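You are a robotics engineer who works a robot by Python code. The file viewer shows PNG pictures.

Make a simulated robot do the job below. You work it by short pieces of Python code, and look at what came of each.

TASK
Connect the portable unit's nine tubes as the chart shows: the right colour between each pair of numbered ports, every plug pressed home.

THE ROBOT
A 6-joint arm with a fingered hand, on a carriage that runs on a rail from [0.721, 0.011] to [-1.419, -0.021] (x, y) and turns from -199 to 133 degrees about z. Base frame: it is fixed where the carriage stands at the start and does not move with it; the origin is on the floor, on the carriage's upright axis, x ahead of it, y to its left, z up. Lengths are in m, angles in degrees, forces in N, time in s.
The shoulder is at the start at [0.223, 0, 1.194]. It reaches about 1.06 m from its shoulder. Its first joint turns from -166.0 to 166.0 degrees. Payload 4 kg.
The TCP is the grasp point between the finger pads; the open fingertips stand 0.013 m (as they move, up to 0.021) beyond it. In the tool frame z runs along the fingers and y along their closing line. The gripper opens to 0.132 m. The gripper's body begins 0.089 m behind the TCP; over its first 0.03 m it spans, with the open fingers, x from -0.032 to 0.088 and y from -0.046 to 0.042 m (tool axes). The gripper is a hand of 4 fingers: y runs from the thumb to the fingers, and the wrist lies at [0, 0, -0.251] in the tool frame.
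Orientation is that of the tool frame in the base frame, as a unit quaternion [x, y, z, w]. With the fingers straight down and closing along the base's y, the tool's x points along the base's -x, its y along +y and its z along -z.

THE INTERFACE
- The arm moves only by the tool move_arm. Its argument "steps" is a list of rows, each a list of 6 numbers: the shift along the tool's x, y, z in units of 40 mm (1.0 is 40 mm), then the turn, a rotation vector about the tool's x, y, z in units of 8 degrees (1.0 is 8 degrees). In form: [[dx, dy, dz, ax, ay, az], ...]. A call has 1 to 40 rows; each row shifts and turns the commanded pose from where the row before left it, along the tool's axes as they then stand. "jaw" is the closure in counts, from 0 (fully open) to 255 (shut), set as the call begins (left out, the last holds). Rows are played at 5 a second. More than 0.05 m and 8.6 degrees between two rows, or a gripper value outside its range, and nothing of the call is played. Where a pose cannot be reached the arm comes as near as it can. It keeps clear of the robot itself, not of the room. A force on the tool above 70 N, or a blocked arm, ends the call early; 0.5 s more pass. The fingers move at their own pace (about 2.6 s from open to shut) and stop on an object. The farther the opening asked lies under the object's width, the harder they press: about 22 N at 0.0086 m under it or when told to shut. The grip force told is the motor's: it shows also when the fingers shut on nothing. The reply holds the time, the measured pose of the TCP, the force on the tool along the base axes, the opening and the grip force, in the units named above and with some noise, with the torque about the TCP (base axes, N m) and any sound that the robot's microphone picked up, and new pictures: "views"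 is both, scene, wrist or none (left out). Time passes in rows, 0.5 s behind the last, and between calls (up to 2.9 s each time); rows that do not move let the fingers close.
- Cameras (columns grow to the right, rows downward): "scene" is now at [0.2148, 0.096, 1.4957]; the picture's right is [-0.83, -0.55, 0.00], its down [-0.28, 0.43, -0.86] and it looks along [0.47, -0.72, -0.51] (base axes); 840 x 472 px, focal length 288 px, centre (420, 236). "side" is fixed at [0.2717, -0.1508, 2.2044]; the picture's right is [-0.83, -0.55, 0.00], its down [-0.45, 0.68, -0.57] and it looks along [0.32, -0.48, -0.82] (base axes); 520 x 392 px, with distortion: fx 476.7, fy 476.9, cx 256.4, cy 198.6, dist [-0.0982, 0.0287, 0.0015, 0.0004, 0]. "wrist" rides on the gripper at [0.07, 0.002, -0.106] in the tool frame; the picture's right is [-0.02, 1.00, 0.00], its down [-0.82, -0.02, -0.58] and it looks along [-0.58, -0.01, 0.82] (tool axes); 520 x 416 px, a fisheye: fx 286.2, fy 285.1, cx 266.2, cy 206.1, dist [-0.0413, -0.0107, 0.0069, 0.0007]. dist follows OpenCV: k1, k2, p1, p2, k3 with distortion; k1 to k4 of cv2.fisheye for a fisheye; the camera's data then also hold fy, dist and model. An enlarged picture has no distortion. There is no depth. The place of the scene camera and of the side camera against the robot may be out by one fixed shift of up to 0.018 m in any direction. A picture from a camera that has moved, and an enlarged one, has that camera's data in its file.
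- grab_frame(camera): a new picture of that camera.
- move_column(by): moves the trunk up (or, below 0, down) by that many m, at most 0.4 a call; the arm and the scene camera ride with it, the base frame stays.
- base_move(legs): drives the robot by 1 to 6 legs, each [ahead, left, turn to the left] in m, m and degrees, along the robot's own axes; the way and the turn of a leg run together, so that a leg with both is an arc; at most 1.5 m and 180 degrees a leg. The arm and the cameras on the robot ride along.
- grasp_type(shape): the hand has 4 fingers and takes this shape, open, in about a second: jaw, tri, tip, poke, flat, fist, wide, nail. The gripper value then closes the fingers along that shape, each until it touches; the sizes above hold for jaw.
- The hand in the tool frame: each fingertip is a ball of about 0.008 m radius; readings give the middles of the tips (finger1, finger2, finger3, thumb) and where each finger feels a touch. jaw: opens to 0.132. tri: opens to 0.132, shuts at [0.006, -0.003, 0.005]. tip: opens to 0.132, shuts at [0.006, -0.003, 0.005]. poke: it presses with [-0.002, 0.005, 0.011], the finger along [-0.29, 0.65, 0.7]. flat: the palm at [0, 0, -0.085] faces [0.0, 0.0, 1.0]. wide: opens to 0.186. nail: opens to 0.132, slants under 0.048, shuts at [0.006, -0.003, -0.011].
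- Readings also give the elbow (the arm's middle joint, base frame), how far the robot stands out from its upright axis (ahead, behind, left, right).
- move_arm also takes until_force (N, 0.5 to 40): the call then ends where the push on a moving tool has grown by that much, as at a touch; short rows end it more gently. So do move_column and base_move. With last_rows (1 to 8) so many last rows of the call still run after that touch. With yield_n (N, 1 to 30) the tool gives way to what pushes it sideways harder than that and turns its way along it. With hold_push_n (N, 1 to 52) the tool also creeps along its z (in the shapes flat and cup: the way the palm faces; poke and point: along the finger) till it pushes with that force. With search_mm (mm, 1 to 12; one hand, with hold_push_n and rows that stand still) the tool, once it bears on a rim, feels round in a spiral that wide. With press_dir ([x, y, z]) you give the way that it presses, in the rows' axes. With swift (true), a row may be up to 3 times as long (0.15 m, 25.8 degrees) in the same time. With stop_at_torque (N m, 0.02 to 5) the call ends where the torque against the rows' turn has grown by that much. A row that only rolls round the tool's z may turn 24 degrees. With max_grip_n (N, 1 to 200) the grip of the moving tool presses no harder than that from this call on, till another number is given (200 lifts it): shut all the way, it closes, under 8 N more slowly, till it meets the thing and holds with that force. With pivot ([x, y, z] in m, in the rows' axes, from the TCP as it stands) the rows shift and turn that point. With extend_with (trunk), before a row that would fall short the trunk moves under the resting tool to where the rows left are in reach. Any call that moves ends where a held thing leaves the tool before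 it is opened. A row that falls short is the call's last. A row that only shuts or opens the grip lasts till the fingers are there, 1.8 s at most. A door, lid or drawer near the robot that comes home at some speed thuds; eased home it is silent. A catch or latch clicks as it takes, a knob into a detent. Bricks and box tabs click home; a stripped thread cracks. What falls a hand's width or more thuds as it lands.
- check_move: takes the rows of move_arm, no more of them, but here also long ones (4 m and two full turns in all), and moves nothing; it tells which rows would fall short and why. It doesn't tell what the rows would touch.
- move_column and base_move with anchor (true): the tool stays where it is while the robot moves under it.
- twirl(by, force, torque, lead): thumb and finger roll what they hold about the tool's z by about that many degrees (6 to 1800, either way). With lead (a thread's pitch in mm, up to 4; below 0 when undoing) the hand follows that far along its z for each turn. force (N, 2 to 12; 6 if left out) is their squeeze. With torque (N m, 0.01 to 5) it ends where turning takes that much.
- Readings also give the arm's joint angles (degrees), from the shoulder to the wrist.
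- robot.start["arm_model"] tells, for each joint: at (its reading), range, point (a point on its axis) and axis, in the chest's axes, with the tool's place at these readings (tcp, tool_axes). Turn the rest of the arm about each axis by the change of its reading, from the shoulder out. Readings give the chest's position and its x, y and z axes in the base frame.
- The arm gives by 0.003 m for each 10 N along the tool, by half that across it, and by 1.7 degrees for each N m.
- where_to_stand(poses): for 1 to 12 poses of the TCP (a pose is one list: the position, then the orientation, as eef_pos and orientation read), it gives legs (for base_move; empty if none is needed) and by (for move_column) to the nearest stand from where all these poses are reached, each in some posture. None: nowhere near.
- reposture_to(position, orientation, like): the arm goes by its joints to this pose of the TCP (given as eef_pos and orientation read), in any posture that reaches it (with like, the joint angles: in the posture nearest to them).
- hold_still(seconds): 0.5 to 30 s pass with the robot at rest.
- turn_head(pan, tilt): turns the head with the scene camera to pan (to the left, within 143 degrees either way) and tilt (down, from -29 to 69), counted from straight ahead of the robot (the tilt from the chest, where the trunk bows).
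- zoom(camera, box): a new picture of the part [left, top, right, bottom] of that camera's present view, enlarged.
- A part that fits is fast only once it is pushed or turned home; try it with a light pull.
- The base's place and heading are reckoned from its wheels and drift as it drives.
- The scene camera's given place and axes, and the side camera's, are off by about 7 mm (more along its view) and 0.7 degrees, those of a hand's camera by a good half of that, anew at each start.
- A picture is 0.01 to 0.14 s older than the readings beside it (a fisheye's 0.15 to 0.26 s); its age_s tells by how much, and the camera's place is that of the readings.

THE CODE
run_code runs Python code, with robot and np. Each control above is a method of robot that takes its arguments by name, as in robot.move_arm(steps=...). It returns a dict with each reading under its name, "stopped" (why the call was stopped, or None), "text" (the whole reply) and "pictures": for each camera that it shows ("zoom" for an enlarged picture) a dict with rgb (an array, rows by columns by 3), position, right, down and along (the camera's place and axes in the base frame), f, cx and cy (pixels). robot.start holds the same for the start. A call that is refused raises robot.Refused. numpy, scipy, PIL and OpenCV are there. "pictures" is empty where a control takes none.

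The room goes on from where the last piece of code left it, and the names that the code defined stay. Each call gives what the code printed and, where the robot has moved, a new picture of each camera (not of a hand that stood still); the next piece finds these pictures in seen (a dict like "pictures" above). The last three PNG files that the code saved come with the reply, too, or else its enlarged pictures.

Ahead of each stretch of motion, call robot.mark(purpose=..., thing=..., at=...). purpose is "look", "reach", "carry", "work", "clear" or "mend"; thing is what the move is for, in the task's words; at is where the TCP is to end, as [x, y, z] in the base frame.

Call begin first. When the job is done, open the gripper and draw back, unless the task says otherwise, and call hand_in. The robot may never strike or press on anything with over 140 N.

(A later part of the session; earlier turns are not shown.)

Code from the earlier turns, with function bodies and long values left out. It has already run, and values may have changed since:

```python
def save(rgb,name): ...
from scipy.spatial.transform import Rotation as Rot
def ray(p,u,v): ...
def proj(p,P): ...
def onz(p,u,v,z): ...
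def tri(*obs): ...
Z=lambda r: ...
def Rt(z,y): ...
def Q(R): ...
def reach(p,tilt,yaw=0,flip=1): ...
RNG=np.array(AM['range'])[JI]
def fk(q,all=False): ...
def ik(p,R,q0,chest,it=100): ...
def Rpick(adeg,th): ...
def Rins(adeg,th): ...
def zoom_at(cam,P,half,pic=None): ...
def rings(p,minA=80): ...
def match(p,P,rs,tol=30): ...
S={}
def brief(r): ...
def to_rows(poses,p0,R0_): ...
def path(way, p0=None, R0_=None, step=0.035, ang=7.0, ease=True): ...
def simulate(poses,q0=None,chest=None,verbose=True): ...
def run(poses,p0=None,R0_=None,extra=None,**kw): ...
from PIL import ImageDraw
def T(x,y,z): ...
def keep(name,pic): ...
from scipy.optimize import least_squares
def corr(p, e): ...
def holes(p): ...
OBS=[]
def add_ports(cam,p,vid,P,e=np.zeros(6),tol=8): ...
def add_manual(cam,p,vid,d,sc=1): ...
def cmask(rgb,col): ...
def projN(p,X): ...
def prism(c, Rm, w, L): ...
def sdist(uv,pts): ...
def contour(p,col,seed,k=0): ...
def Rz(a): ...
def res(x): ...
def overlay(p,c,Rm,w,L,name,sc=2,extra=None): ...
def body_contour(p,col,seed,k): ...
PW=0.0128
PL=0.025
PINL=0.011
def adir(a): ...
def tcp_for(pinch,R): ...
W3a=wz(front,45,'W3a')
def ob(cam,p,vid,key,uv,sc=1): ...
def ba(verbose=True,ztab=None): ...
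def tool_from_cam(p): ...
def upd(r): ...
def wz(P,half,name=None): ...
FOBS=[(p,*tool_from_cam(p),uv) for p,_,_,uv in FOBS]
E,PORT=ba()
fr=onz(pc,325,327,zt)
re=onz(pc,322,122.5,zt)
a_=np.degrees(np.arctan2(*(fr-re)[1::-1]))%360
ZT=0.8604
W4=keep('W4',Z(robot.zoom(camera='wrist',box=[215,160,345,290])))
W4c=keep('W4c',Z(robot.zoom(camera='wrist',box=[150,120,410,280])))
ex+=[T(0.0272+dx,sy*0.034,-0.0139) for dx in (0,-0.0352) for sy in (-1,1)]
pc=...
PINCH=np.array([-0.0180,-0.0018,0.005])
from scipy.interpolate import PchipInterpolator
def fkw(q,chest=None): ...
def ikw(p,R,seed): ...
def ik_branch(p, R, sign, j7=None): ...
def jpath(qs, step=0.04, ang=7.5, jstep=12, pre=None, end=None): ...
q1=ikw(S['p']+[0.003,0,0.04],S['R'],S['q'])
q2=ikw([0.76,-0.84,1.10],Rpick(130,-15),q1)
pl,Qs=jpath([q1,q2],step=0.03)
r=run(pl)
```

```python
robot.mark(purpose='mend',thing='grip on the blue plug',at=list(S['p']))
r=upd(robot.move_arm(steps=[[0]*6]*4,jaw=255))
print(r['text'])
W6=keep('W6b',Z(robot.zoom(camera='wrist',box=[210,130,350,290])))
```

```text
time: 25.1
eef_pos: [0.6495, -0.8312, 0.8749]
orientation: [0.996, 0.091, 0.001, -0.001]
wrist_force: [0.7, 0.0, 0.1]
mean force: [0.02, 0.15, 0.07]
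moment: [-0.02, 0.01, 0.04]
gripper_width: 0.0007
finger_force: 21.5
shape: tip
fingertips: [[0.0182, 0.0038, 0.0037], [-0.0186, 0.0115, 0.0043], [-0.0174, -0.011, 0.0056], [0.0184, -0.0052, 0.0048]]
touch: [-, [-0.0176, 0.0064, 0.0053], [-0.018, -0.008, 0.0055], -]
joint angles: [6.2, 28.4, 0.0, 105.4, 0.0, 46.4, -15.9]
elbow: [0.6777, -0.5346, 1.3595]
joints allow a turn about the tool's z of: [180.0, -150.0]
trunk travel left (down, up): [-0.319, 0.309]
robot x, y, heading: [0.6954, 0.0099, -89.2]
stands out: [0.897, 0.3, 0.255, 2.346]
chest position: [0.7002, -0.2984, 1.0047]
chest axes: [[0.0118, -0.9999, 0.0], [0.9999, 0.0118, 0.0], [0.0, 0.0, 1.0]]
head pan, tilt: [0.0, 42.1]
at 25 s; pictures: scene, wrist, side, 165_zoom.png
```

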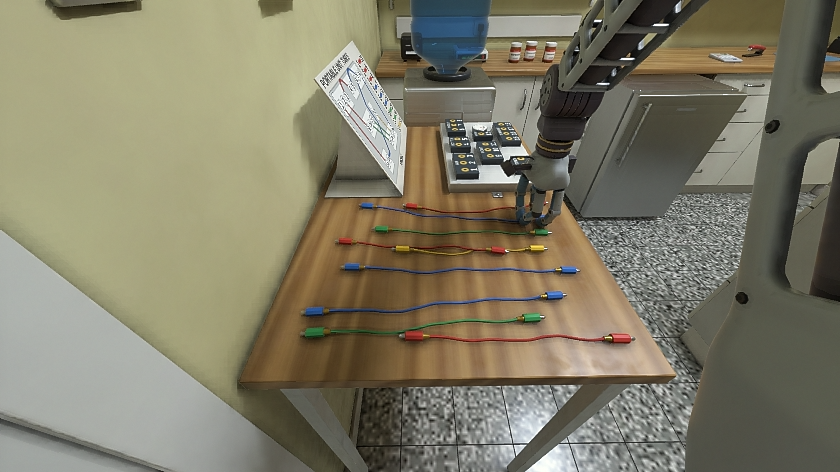

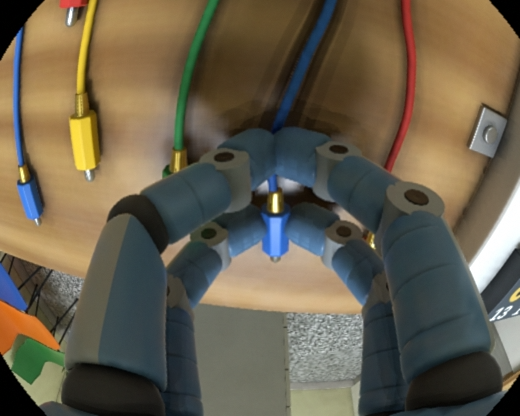

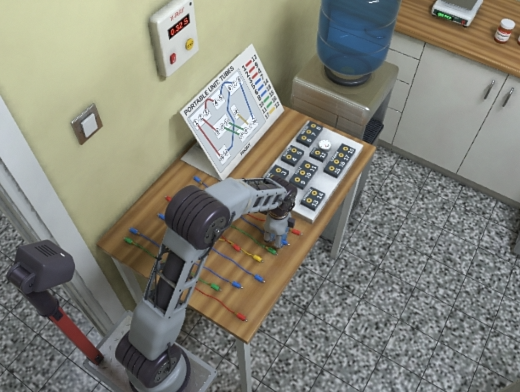

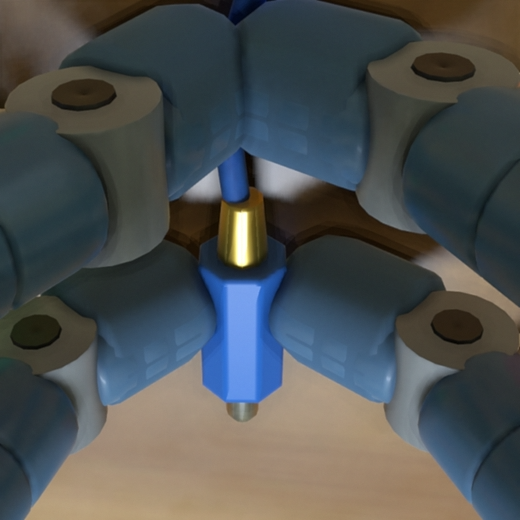

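```python
robot.mark(purpose='carry',thing='plug of a blue tube, to port 8',at=[0.782,-1.295,0.945])
r=upd(robot.move_arm(steps=[[0,0,-0.1,0,0,0],[0,0,-0.2,0,0,0],[0,0,-0.3,0,0,0],[0,0,-0.4,0,0,0]]))
print(r['text'])
W7=keep('W7',Z(robot.zoom(camera='wrist',box=[210,130,350,290])))
h=zoom_at('scene',S['p'],39)
h=zoom_at('side',S['p'],33)
```

```text
time: 26.4
eef_pos: [0.6491, -0.8314, 0.9159]
orientation: [0.996, 0.091, 0.001, -0.001]
wrist_force: [1.2, 0.7, 0.6]
moment: [-0.02, -0.01, 0.01]
gripper_width: 0.0007
finger_force: 22.1
shape: tip
fingertips: [[0.0182, 0.0038, 0.0037], [-0.0186, 0.0115, 0.0043], [-0.0174, -0.011, 0.0056], [0.0184, -0.0052, 0.0048]]
touch: [-, [-0.0175, 0.0061, 0.0053], [-0.0184, -0.0079, 0.0059], -]
joint angles: [6.1, 25.4, 0.0, 103.2, 0.0, 51.6, -15.9]
elbow: [0.6772, -0.5134, 1.3704]
joints allow a turn about the tool's z of: [180.0, -150.0]
trunk travel left (down, up): [-0.319, 0.309]
robot x, y, heading: [0.6954, 0.0099, -89.2]
stands out: [0.898, 0.3, 0.255, 2.346]
chest position: [0.7002, -0.2984, 1.0047]
chest axes: [[0.0118, -0.9999, 0.0], [0.9999, 0.0118, 0.0], [0.0, 0.0, 1.0]]
head pan, tilt: [0.0, 42.1]
at 26 s; pictures: scene, wrist, side, 169_zoom.png, 171_zoom.png, 173_zoom.png
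```

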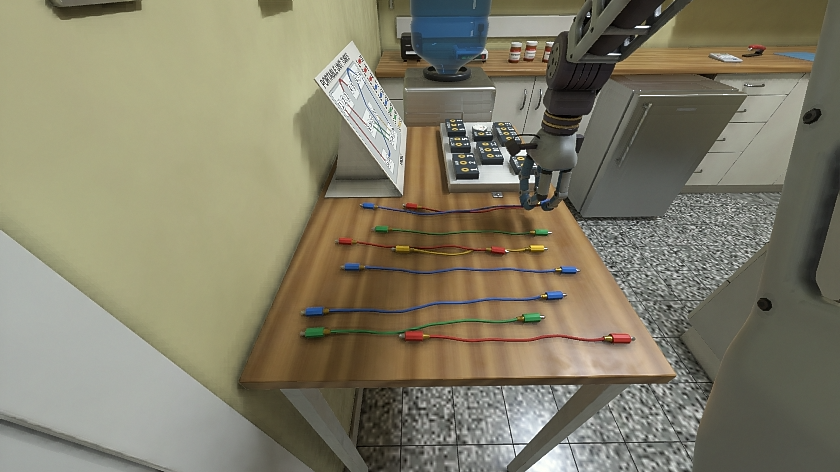

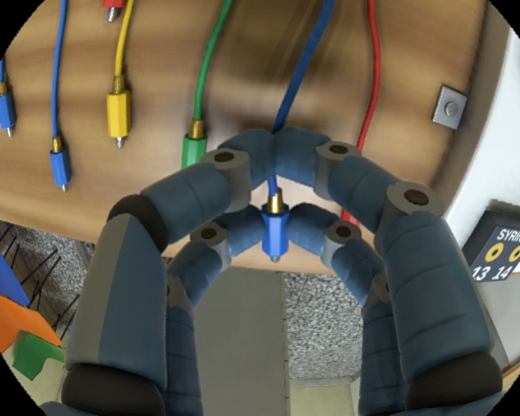

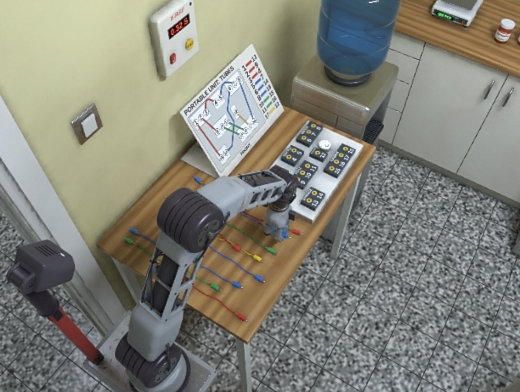

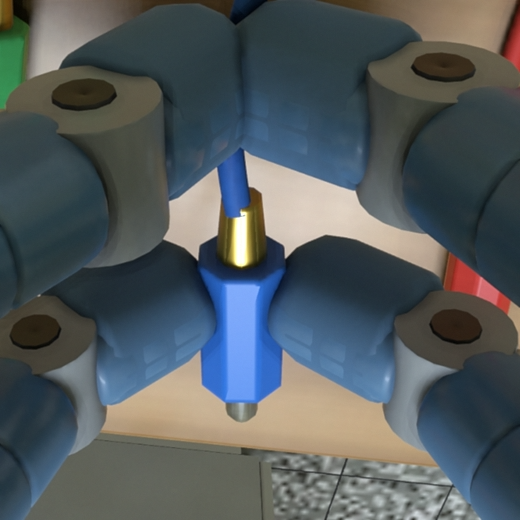

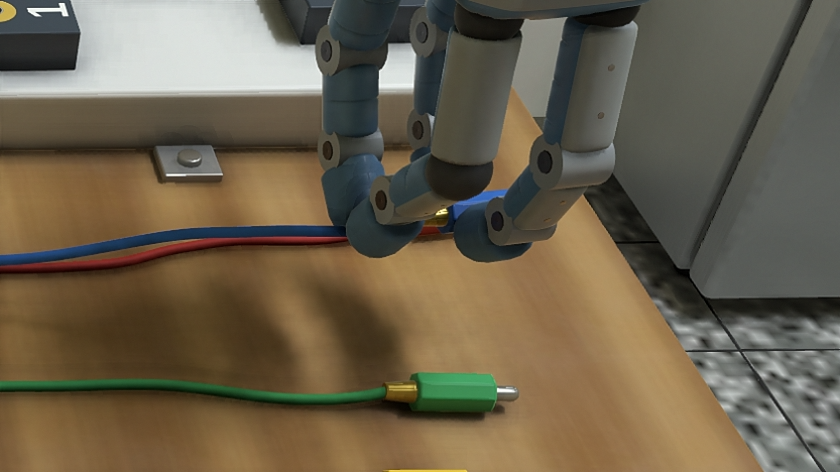

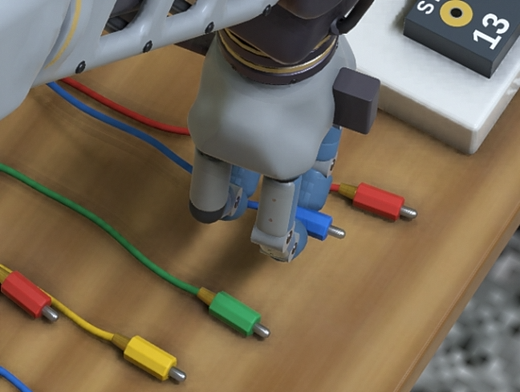

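```python
q2=ikw([0.77,-0.84,1.12],Rpick(120,-25),S['q'])
pl,Qs=jpath([q2],step=0.035)
print(Qs[-1].round(0))
r=run(pl);print(r['text'])
W8=keep('W8',Z(robot.zoom(camera='wrist',box=[210,130,350,290])))
h=zoom_at('scene',[0.82,-0.85,1.0],110)
h=zoom_at('side',[0.82,-0.85,1.0],80)
```

```text
[ -1.   5. 102.  15.  51.  55.]
t 29.4 p [0.7699, -0.841, 1.1186] F [1.3, -0.3, 0.0] M [0.0, 0.05, 0.0] w 0.0006 gf 22.1 q [-1.4, 5.5, 0.0, 102.1, 14.7, 51.1, 55.1] stopped None
  miss mm [-2.1 -1.1 -0. ] deg [ 0.14 -0.   -0.04]
time: 29.4
eef_pos: [0.7699, -0.841, 1.1186]
orientation: [0.845, -0.489, 0.186, 0.106]
wrist_force: [1.3, -0.3, 0.0]
moment: [0.0, 0.05, 0.0]
gripper_width: 0.0006
finger_force: 22.1
shape: tip
fingertips: [[0.0182, 0.0038, 0.0037], [-0.0186, 0.0115, 0.0043], [-0.0174, -0.011, 0.0056], [0.0184, -0.0052, 0.0048]]
touch: [-, [-0.0186, 0.0053, 0.0047], [-0.0176, -0.0074, 0.0059], -]
joint angles: [-1.4, 5.5, 0.0, 102.1, 14.7, 51.1, 55.1]
elbow: [0.7009, -0.379, 1.4207]
joints allow a turn about the tool's z of: [110.0, -220.0]
trunk travel left (down, up): [-0.319, 0.309]
robot x, y, heading: [0.6954, 0.0099, -89.2]
stands out: [0.886, 0.3, 0.255, 2.346]
chest position: [0.7002, -0.2984, 1.0047]
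chest axes: [[0.0118, -0.9999, 0.0], [0.9999, 0.0118, 0.0], [0.0, 0.0, 1.0]]
head pan, tilt: [0.0, 42.1]
at 30 s; pictures: scene, wrist, side, 177_zoom.png, 179_zoom.png, 181_zoom.png
```

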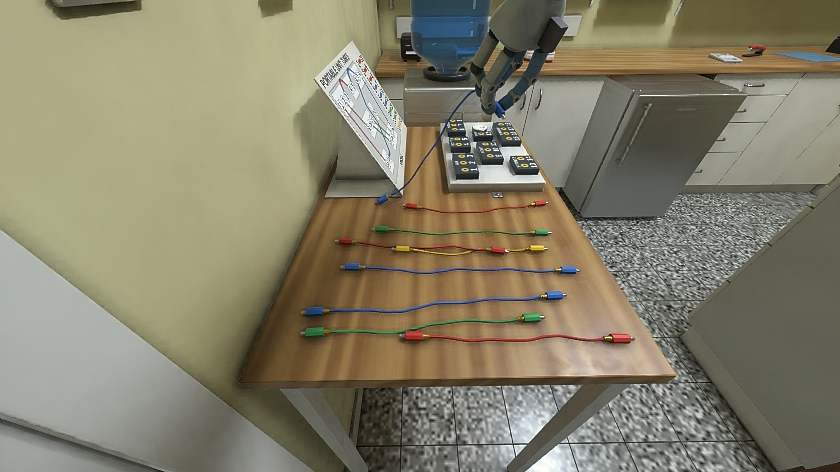

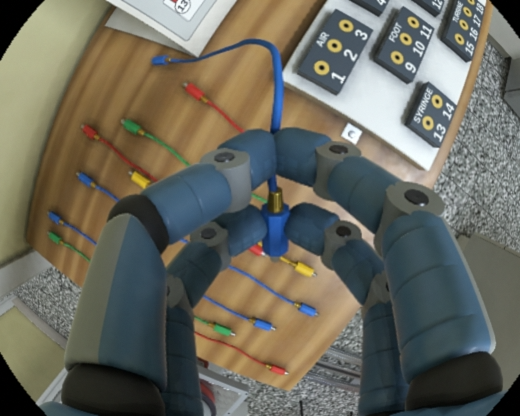

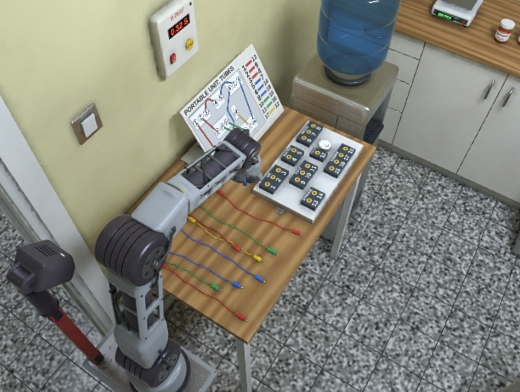

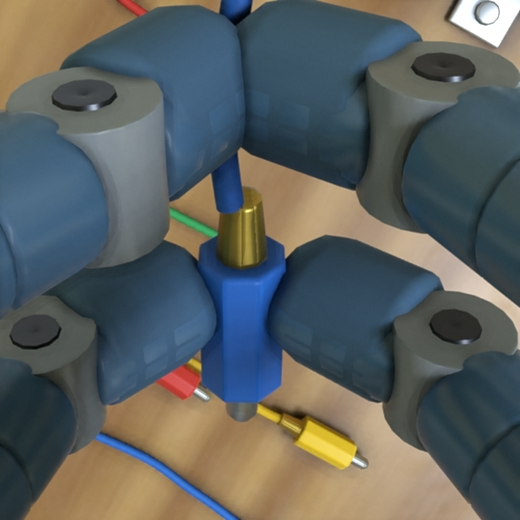

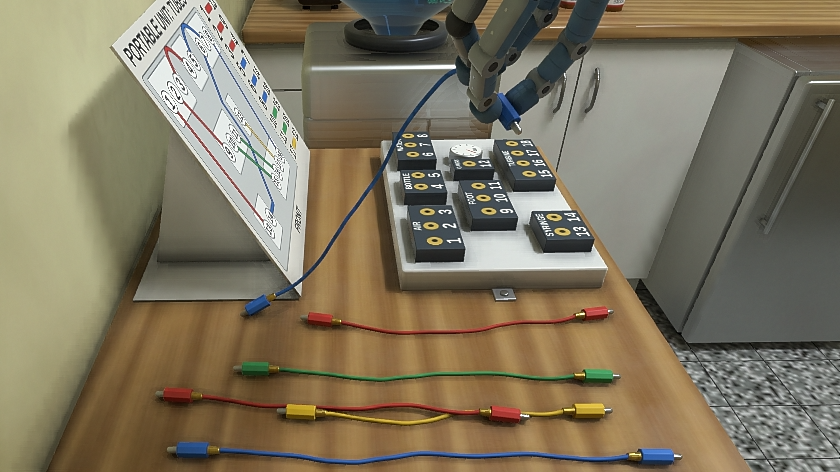

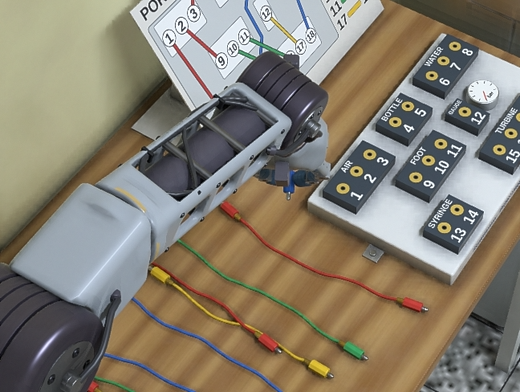

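```python
FOBS=[]
ob('wrist',W4,'W4','b3tf',(545,767),2)
OBS.pop()
def port_views(vid,keys,half=50,tol=8):
    n=0
    for k in keys:
        z=wz(PORT[k],half)
        m=add_ports('wrist',z,vid,{k:PORT[k] for k in range(1,19)},E['wrist'],tol);n+=len(m);print(k,list(m))
    return z
z=port_views('W8',[2,10,13],half=45)
E,PORT=ba(ztab=ZT)
qa=ikw([0.845,-0.855,1.21],Rpick(108,-45),S['q'])
qb=ikw([0.865,-0.915,1.19],Rpick(105,-55),qa)
pl,Qs=jpath([qa,qb],step=0.025)
print(Qs.round(0))
r=run(pl)
h=zoom_at('scene',[0.85,-0.95,1.0],110)
```

```text
2 [1, 2, 3, 9]
10 [4, 9, 10, 11, 12, 15]
13 [9, 13, 14]
rms 0.41 max 2.4 F [ 0.027  0.04  -0.02 ]
wrist [-6.1 -1.4  9.5] [-0.45  0.04 -0.48]
scene [ 4.9  8.3 14.8] [-0.05  0.09  0.56]
side [ 1.3 -2.9 -9.5] [-0.09 -0.18 -0.12]
sd wrist [1.2 0.9 1.1] [0.13 0.17 0.16] z 0.0011 p8 [0.0014 0.0021]
W1 [-1.   0.3  0.1] [-0.04 -0.03 -0.09]
W2 [ 0.5 -0.  -0.1] [0.02 0.02 0.02]
W3 [ 0.1 -0.1 -0.1] [0.01 0.02 0.03]
W8 [ 0.1 -0.2  0.2] [-0.02 -0.01  0.01]
{1: array([ 0.7776, -0.9761,  0.9087]), 8: array([ 0.7823, -1.3011,  0.9087]), 13: array([ 0.6253, -0.9967,  0.9087]), 18: array([ 0.629 , -1.2677,  0.9087]), 'b3tf': array([ 0.6116, -0.8378,  0.8733]), 'b3tr': array([ 0.6363, -0.8333,  0.8731]), 'g2tf': array([ 0.6242, -0.786 ,  0.8732]), 'r3tf': array([ 0.5959, -0.8916,  0.8732]), 'screw': array([ 0.6991, -0.931 ,  0.8667])}
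[[ -2.   5. 102.  14.  51.  56.]
 [ -3.   3. 102.  14.  50.  59.]
 [ -5.   1. 103.  13.  48.  63.]
 [ -8.  -1. 103.  11.  45.  68.]
 [-10.  -2. 104.  10.  40.  74.]
 [-12.  -2. 105.   7.  34.  80.]
 [-13.  -1. 106.   4.  27.  85.]
 [-14.   1. 106.   2.  20.  88.]
 [-14.   3. 106.   1.  17.  89.]
 [-14.   3. 107.   0.  15.  90.]]
t 31.9 p [0.8657, -0.9114, 1.1888] F [0.1, 0.6, 0.5] M [0.05, 0.04, 0.02] w 0.0006 gf 22.1 q [-14.3, 3.1, 0.0, 107.2, 1.6, 14.9, 88.6] stopped None
  miss mm [-0.3  4.3 -2. ] deg [ 0.28 -0.27  0.34]
at 32 s; pictures: scene, wrist, side, 184_zoom.png, 185_zoom.png, 189_zoom.png
```

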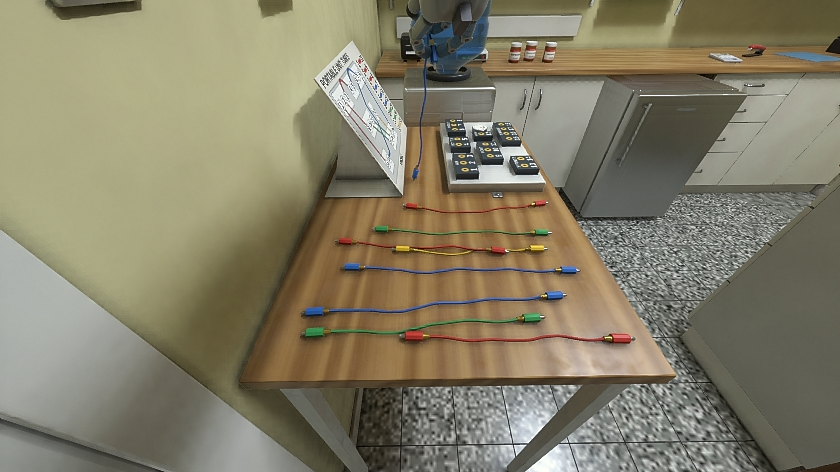

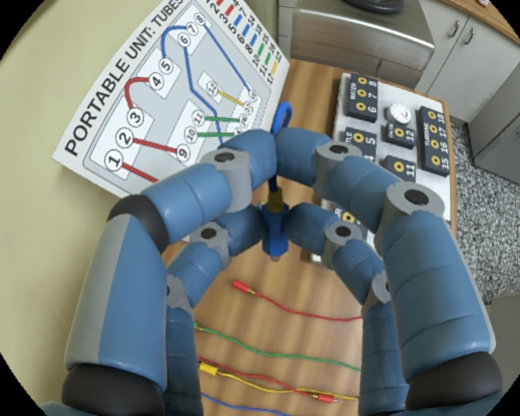

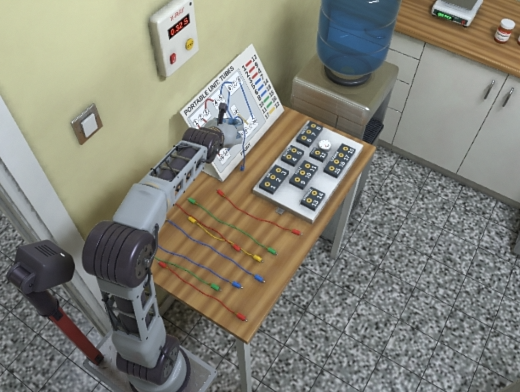

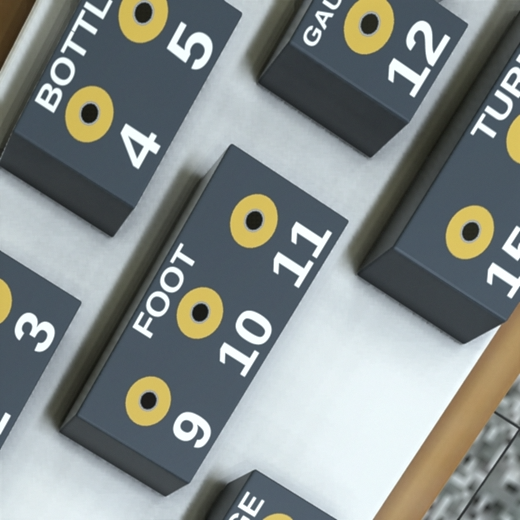

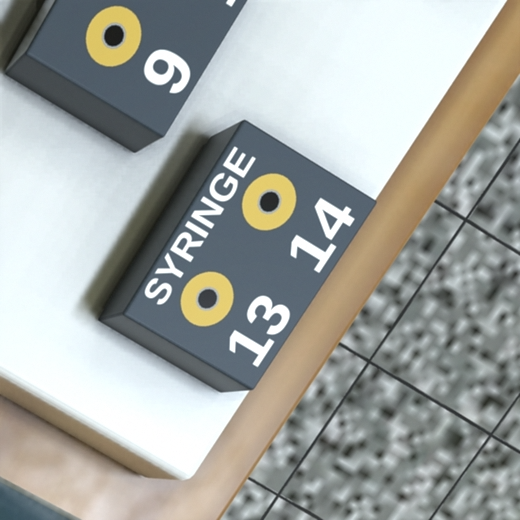

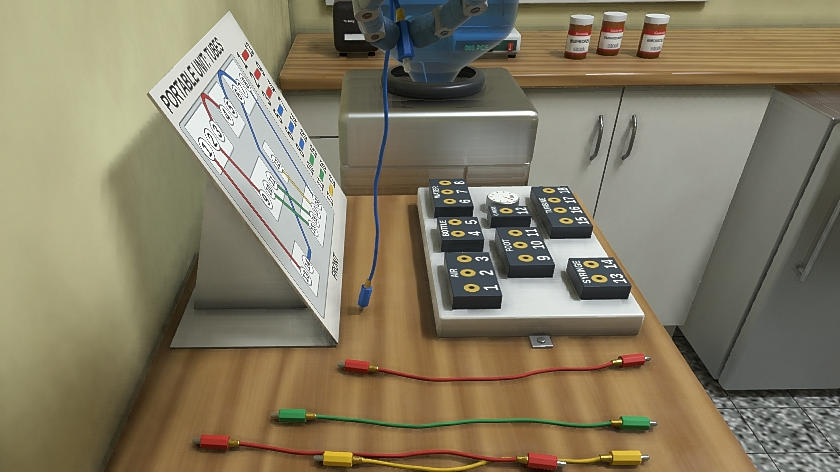

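```python
from scipy.ndimage import map_coordinates,gaussian_filter
z=port_views('W9',[7,17],half=43)
E,PORT=ba(ztab=ZT)
PINR=0.0025
def model_edges(c,Rm,cam,w=None,L=None,pin=True):
    w=w or PW;L=L or PL
    V=prism(c,Rm,w,L);an=np.radians(45+45*np.arange(8))
    N=np.array([[0,np.cos(t),np.sin(t)] for t in an])@Rm.T   # face i between vertices i,i+1
    vis=[N[i]@(cam-V[i])>0 for i in range(8)]
    vr=(-Rm[:,0])@(cam-V[0])>0;vf=Rm[:,0]@(cam-V[8])>0
    Ed=[]
    for i in range(8):
        j=(i+1)%8
        if vis[i] or vis[i-1]:Ed.append((i,8+i,1.0 if vis[i]!=vis[i-1] else 0.3))
        if vis[i] or vr:Ed.append((i,j,1.0 if vis[i]!=vr else 0.5))
        if vis[i] or vf:Ed.append((8+i,8+j,1.0 if vis[i]!=vf else 0.5))
    return Ed
def track(p,c0,R0m,free='all',prior=None,ranges=(14,9,6,4,3,3),dims=False,excl=None):
    im=gaussian_filter(np.asarray(p['rgb']).astype(float),(1,1,0));cam=p['position']
    idx={'all':[0,1,2,3,4,5],'table':[0,1,5]}[free]
    def pose(x):
        v=np.zeros(6);v[idx]=x[:len(idx)]
        return np.array(c0)+R0m@v[:3],R0m@Rot.from_rotvec(v[3:]).as_matrix()
    x=np.zeros(len(idx)+(2 if dims else 0))
    dm=lambda x:(PW+x[-2],PL+x[-1]) if dims else (PW,PL)
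    for rg in ranges:
        c,Rm=pose(x);Ed=model_edges(c,Rm,cam,*dm(x));uv=projN(p,prism(c,Rm,*dm(x)));M=[]
        for a,b,wt in Ed:
            d=uv[b]-uv[a];ln=np.linalg.norm(d)
            if ln<6:continue
            n=np.array([-d[1],d[0]])/ln;ts=np.linspace(0.15,0.85,max(3,int(ln/5))) if ln<70 else np.linspace(0.05,0.95,int(ln/7))
            for t in ts:
                q=uv[a]+t*d;o=np.arange(-rg,rg+0.1,0.5)
                if not(rg<q[0]<im.shape[1]-rg and rg<q[1]<im.shape[0]-rg):continue
                if excl is not None and excl(q):continue
                g=0
                for tt in (-2,0,2):
                    pts=q+d/ln*tt+np.outer(o,n)-0.5
                    g=g+np.array([map_coordinates(im[...,k],[pts[:,1],pts[:,0]],order=1) for k in range(3)])
                G=np.linalg.norm(np.gradient(g/3,axis=1),axis=0)*2;Gw=G*np.exp(-0.5*(o/rg/0.9)**2);k=np.argmax(Gw)
                if 0<k<len(o)-1 and G[k]>2.0:M.append((a,b,q+o[k]*n,wt*min(1,G[k]/6)))
        A=np.array([m[0] for m in M]);B=np.array([m[1] for m in M]);Pm=np.array([m[2] for m in M]);Wt=np.array([m[3] for m in M])
        def res(x):
            c,Rm=pose(x);uv=projN(p,prism(c,Rm,*dm(x)));d=uv[B]-uv[A];d/=np.linalg.norm(d,axis=1)[:,None];e=Pm-uv[A]
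            rr=(e[:,0]*d[:,1]-e[:,1]*d[:,0]);sc=max(0.7,rg/5)
            rr=np.sign(rr)*sc*np.sqrt(np.log1p((rr/sc)**2))*Wt
            return np.r_[rr,prior(c,Rm) if prior else [],x[:len(idx)]/np.array([.02,.02,.02,1,1,1])[idx]]
        s=least_squares(res,x,x_scale=np.r_[np.array([.001,.001,.001,.03,.03,.03])[idx],[.001]*(len(x)-len(idx))]);x=s.x
    c,Rm=pose(x)
    return c,Rm,dict(n=len(M),med=float(np.median(np.abs(s.fun[:len(M)]))),dims=dm(x),pts=Pm)
def inhand(name='a.png',c0=None,Rm0=None,prior=True):
    z=wz(T(-0.022,-0.001,0.006),43);pc=corr(z,E['wrist'])
    Rm=S['R']@(np.array([[-1,0,0],[0,1,0],[0,0,-1.]]) if Rm0 is None else Rm0)
    c=T(*(c0 if c0 is not None else (-0.025,-0.0018,0.008)))
    pr=(lambda c,Rm:[((S['R'].T@(c+Rm[:,0]*((T(*PINCH)-c)@Rm[:,0])-S['p']))[2]-0.0075)/0.001]) if prior else None
    c,Rm,info=track(pc,c,Rm,prior=pr)
    ct=S['R'].T@(c-S['p']);Rt_=S['R'].T@Rm;tip=ct+Rt_[:,0]*(PL/2+PINL)
    print('in hand: centre',ct,'axis',Rt_[:,0],'pitch',np.degrees(np.arctan2(Rt_[2,0],-Rt_[0,0])).round(1),'roll',np.degrees(np.arctan2(Rt_[1,2],-Rt_[2,2])).round(1),'tip',tip,'n',info['n'],'med',round(info['med'],2))
    im=overlay(pc,c,Rm,PW,PL,None);d=ImageDraw.Draw(im)
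    for q in info['pts']*2:d.ellipse([q[0]-1.5,q[1]-1.5,q[0]+1.5,q[1]+1.5],fill='red')
    if name:im.save(name)
    return ct,Rt_
c_,Rm_,info=track(corr(W3a,E['wrist']),[0.624,-0.8355,ZT+0.0064],Rz(190.4),'table',dims=True);print(c_,info['dims'],info['med'])
ct,Rt_=inhand('a.png');ct2,Rt2=inhand('b.png',prior=False)
```

```text
7 [6, 7, 8, 12]
17 [11, 12, 15, 16, 17, 18]
rms 0.43 max 2.5 F [ 0.027  0.04  -0.02 ]
wrist [-6.8 -1.6 10.1] [-0.44  0.25 -0.65]
scene [ 7.8  8.8 15.1] [-0.09 -0.08  0.36]
side [ 5.1 -4.1 -7.5] [-0.16 -0.34 -0.36]
sd wrist [1.1 0.7 1. ] [0.12 0.12 0.13] z 0.001 p8 [0.001  0.0019]
W1 [-1.   0.2  0.1] [-0.03 -0.03 -0.08]
W2 [ 0.5 -0.  -0.2] [0.02 0.02 0.04]
W3 [ 0.2  0.1 -0.1] [-0.    0.03  0.  ]
W8 [-0.1  0.   0.6] [-0.11 -0.07 -0.02]
W9 [ 0.1 -0.3 -0.1] [0.1  0.06 0.02]
{1: array([ 0.778 , -0.9751,  0.9085]), 8: array([ 0.7842, -1.2991,  0.9085]), 13: array([ 0.626 , -0.9964,  0.9085]), 18: array([ 0.631 , -1.2668,  0.9085]), 'b3tf': array([ 0.6117, -0.8378,  0.8732]), 'b3tr': array([ 0.6364, -0.8332,  0.8731]), 'g2tf': array([ 0.624 , -0.786 ,  0.8732]), 'r3tf': array([ 0.5962, -0.8916,  0.8732]), 'screw': array([ 0.6994, -0.9305,  0.8665])}
[ 0.6241 -0.8353  0.8668] (np.float64(0.012909664736092391), np.float64(0.02473698776351415)) 0.3398491154580951
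in hand: centre [-0.0228 -0.002   0.0069] axis [-0.9978  0.009   0.0653] pitch 3.7 roll -2.6 tip [-0.0462 -0.0018  0.0084] n 167 med 0.11
in hand: centre [-0.0226 -0.002   0.0068] axis [-0.9975  0.0099  0.0693] pitch 4.0 roll -2.5 tip [-0.0461 -0.0018  0.0084] n 170 med 0.12
at 33 s; pictures: a.png, b.png
```

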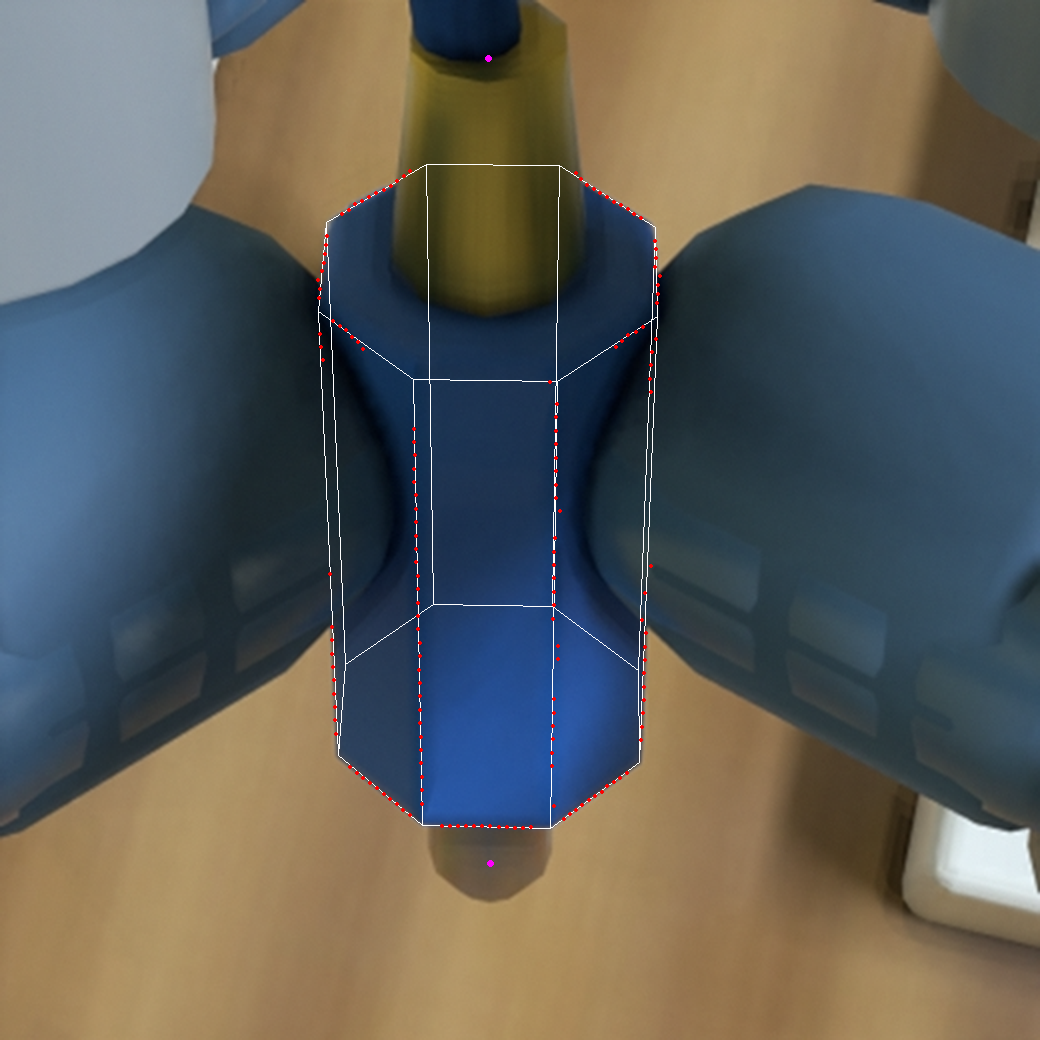

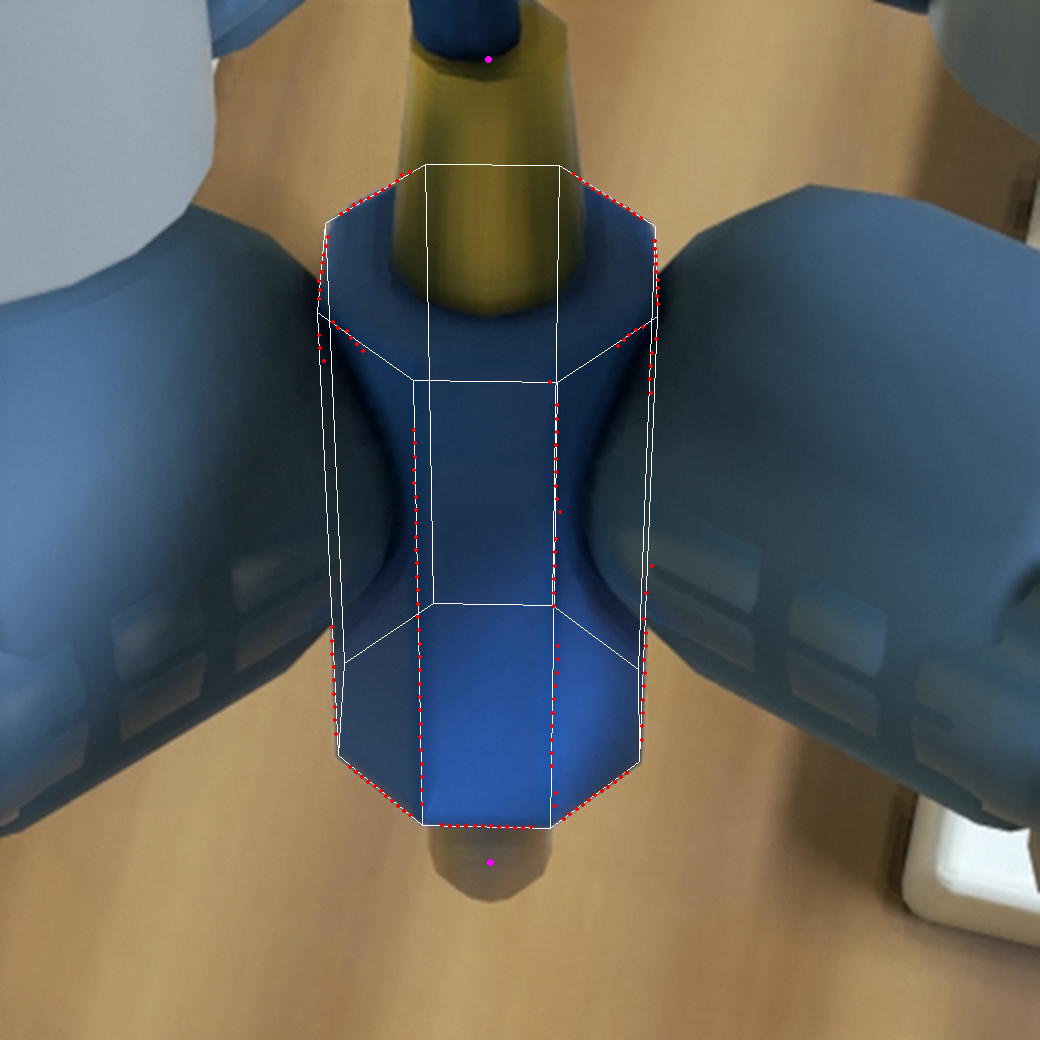

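```python
PW=0.01293
ct,Rt_=inhand(None,prior=False)
def tip_t():return ct+Rt_[:,0]*(PL/2+PINL)
def az(p):return np.degrees(np.arctan2(p[1]-S['chest'][0][1],p[0]-S['chest'][0][0]))+180
def Rhand(p,beta,dyaw=0):return Rpick(az(p)+dyaw,beta-90)
def over(port,h,beta,dyaw=0):
    R=Rhand(PORT[port],beta,dyaw);return PORT[port]+[0,0,h]-R@tip_t(),R
pf,Rf=over(8,0.018,9)
qf=ik_branch(pf,Rf,-1,90)
m1=np.array([0.855,-1.04,1.11]);qa=ikw(m1,Rhand(m1,33),S['q']*[1,1,1,0,1,1])
m2=np.array([0.80,-1.23,1.03]);qb=ik_branch(m2,Rhand(m2,15),-1,90)
print(qa,qb,qf,pf)
pl,Qs=jpath([qa,qb,qf],step=0.03)
print(np.c_[Qs.round(0),[p for p,_ in pl]])
print(robot.check_move(steps=to_rows(pl,S['p'],S['R']))['text'])
```

```text
in hand: centre [-0.0235 -0.002   0.0077] axis [-0.9985  0.0094  0.0546] pitch 3.1 roll -2.5 tip [-0.0469 -0.0018  0.009 ] n 170 med 0.05
[-11.1215  21.7445  95.5529   0.0453   5.6991  89.9549] [ -5.4451  49.5886  70.5425  -0.0119 -15.1346  90.0112] [ -3.994   64.9181  52.0233  -0.4435 -17.9454  90.4005] [ 0.7823 -1.2977  0.9743]
[[-14.       4.     107.       1.      14.      89.       0.8645  -0.9177   1.1831]
 [-14.       7.     105.       1.      13.      89.       0.8638  -0.9342   1.1719]
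 [-13.      10.     103.       1.      12.      89.       0.8624  -0.9582   1.1566]
 [-13.      14.     101.       0.      10.      90.       0.8606  -0.9827   1.142 ]
 [-12.      17.      99.       0.       8.      90.       0.8582  -1.0073   1.1279]
 [-11.      21.      96.       0.       6.      90.       0.8553  -1.0321   1.1141]
 [-11.      24.      94.       0.       4.      90.       0.8514  -1.0571   1.1011]
 [-10.      28.      91.       0.       1.      90.       0.8461  -1.0831   1.0907]
 [ -9.      31.      88.       0.      -2.      90.       0.8395  -1.1096   1.0823]
 [ -8.      35.      85.       0.      -5.      90.       0.8318  -1.136    1.0748]
 [ -7.      38.      82.       0.      -8.      90.       0.8233  -1.162    1.067 ]
 [ -7.      42.      78.       0.     -11.      90.       0.8145  -1.1873   1.0574]
 [ -6.      46.      74.      -0.     -14.      90.       0.806   -1.2112   1.0444]
 [ -5.      50.      70.      -0.     -15.      90.       0.7988  -1.2328   1.0273]
 [ -5.      55.      65.      -0.     -16.      90.       0.7928  -1.2547   1.0101]
 [ -4.      60.      59.      -0.     -17.      90.       0.7874  -1.277    0.9933]
 [ -4.      63.      54.      -0.     -18.      90.       0.7838  -1.2918   0.9804]
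 [ -4.      65.      52.      -0.     -18.      90.       0.7823  -1.2976   0.9743]]
every row is in reach
fingertips at the last pose, as now bent (base frame): [[0.779, -1.308, 0.995], [0.771, -1.304, 0.96], [0.793, -1.303, 0.96], [0.788, -1.307, 0.995]]
at 33 s; pictures: scene, wrist, side, 195_zoom.png
```

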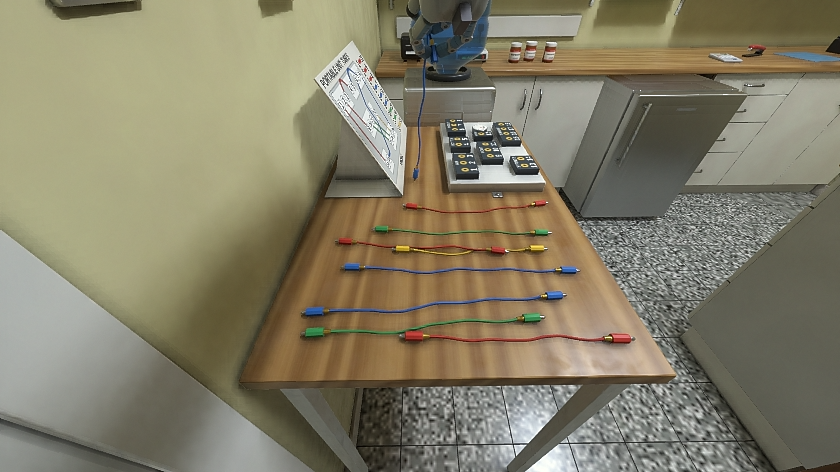

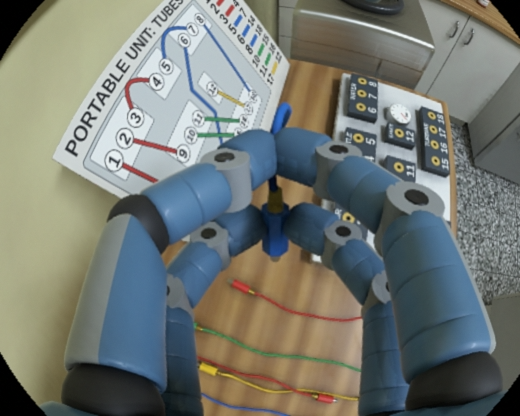

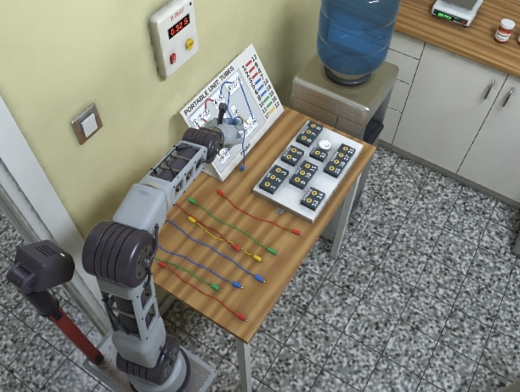

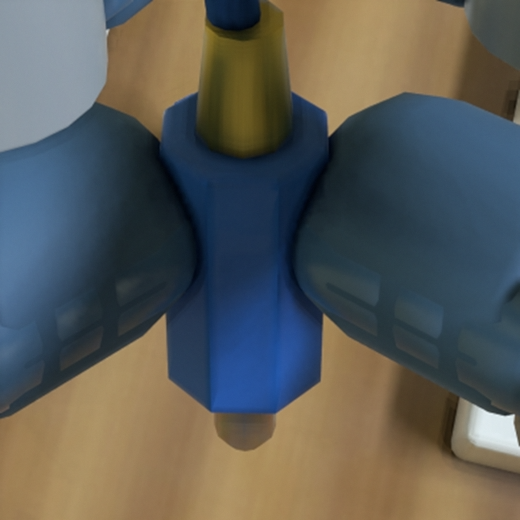

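```python
robot.mark(purpose='carry',thing='plug of a blue tube, to port 8',at=list(pf))
r=run(pl)
ct,Rt_=inhand(None,prior=False)
W10=wz(T(*tip_t())+[0,0,-0.008],43,'W10')
pc=corr(W10,E['wrist'])
overlay(pc,T(*ct),S['R']@Rt_,PW,PL,'a.png',extra=[PORT[8],PORT[7]])
h=zoom_at('scene',[0.80,-1.1,0.93],60);save(h['rgb'],'b.png')
h=zoom_at('side',[0.80,-1.18,0.93],50);save(h['rgb'],'c.png')
```

```text
t 37.3 p [0.7817, -1.3005, 0.9758] F [0.3, 0.1, -0.5] M [0.0, 0.01, -0.02] w 0.0006 gf 21.4 q [-3.9, 65.4, 0.0, 50.8, 0.0, -17.8, 89.6] stopped None
  miss mm [-0.2 -3.4  3. ] deg [-0.56  0.26 -0.  ]
in hand: centre [-0.0236 -0.0019  0.0086] axis [-0.9987  0.008   0.0507] pitch 2.9 roll -3.0 tip [-0.0471 -0.0017  0.0098] n 189 med 0.14
at 37 s; pictures: scene, wrist, side, a.png, b.png, c.png
```

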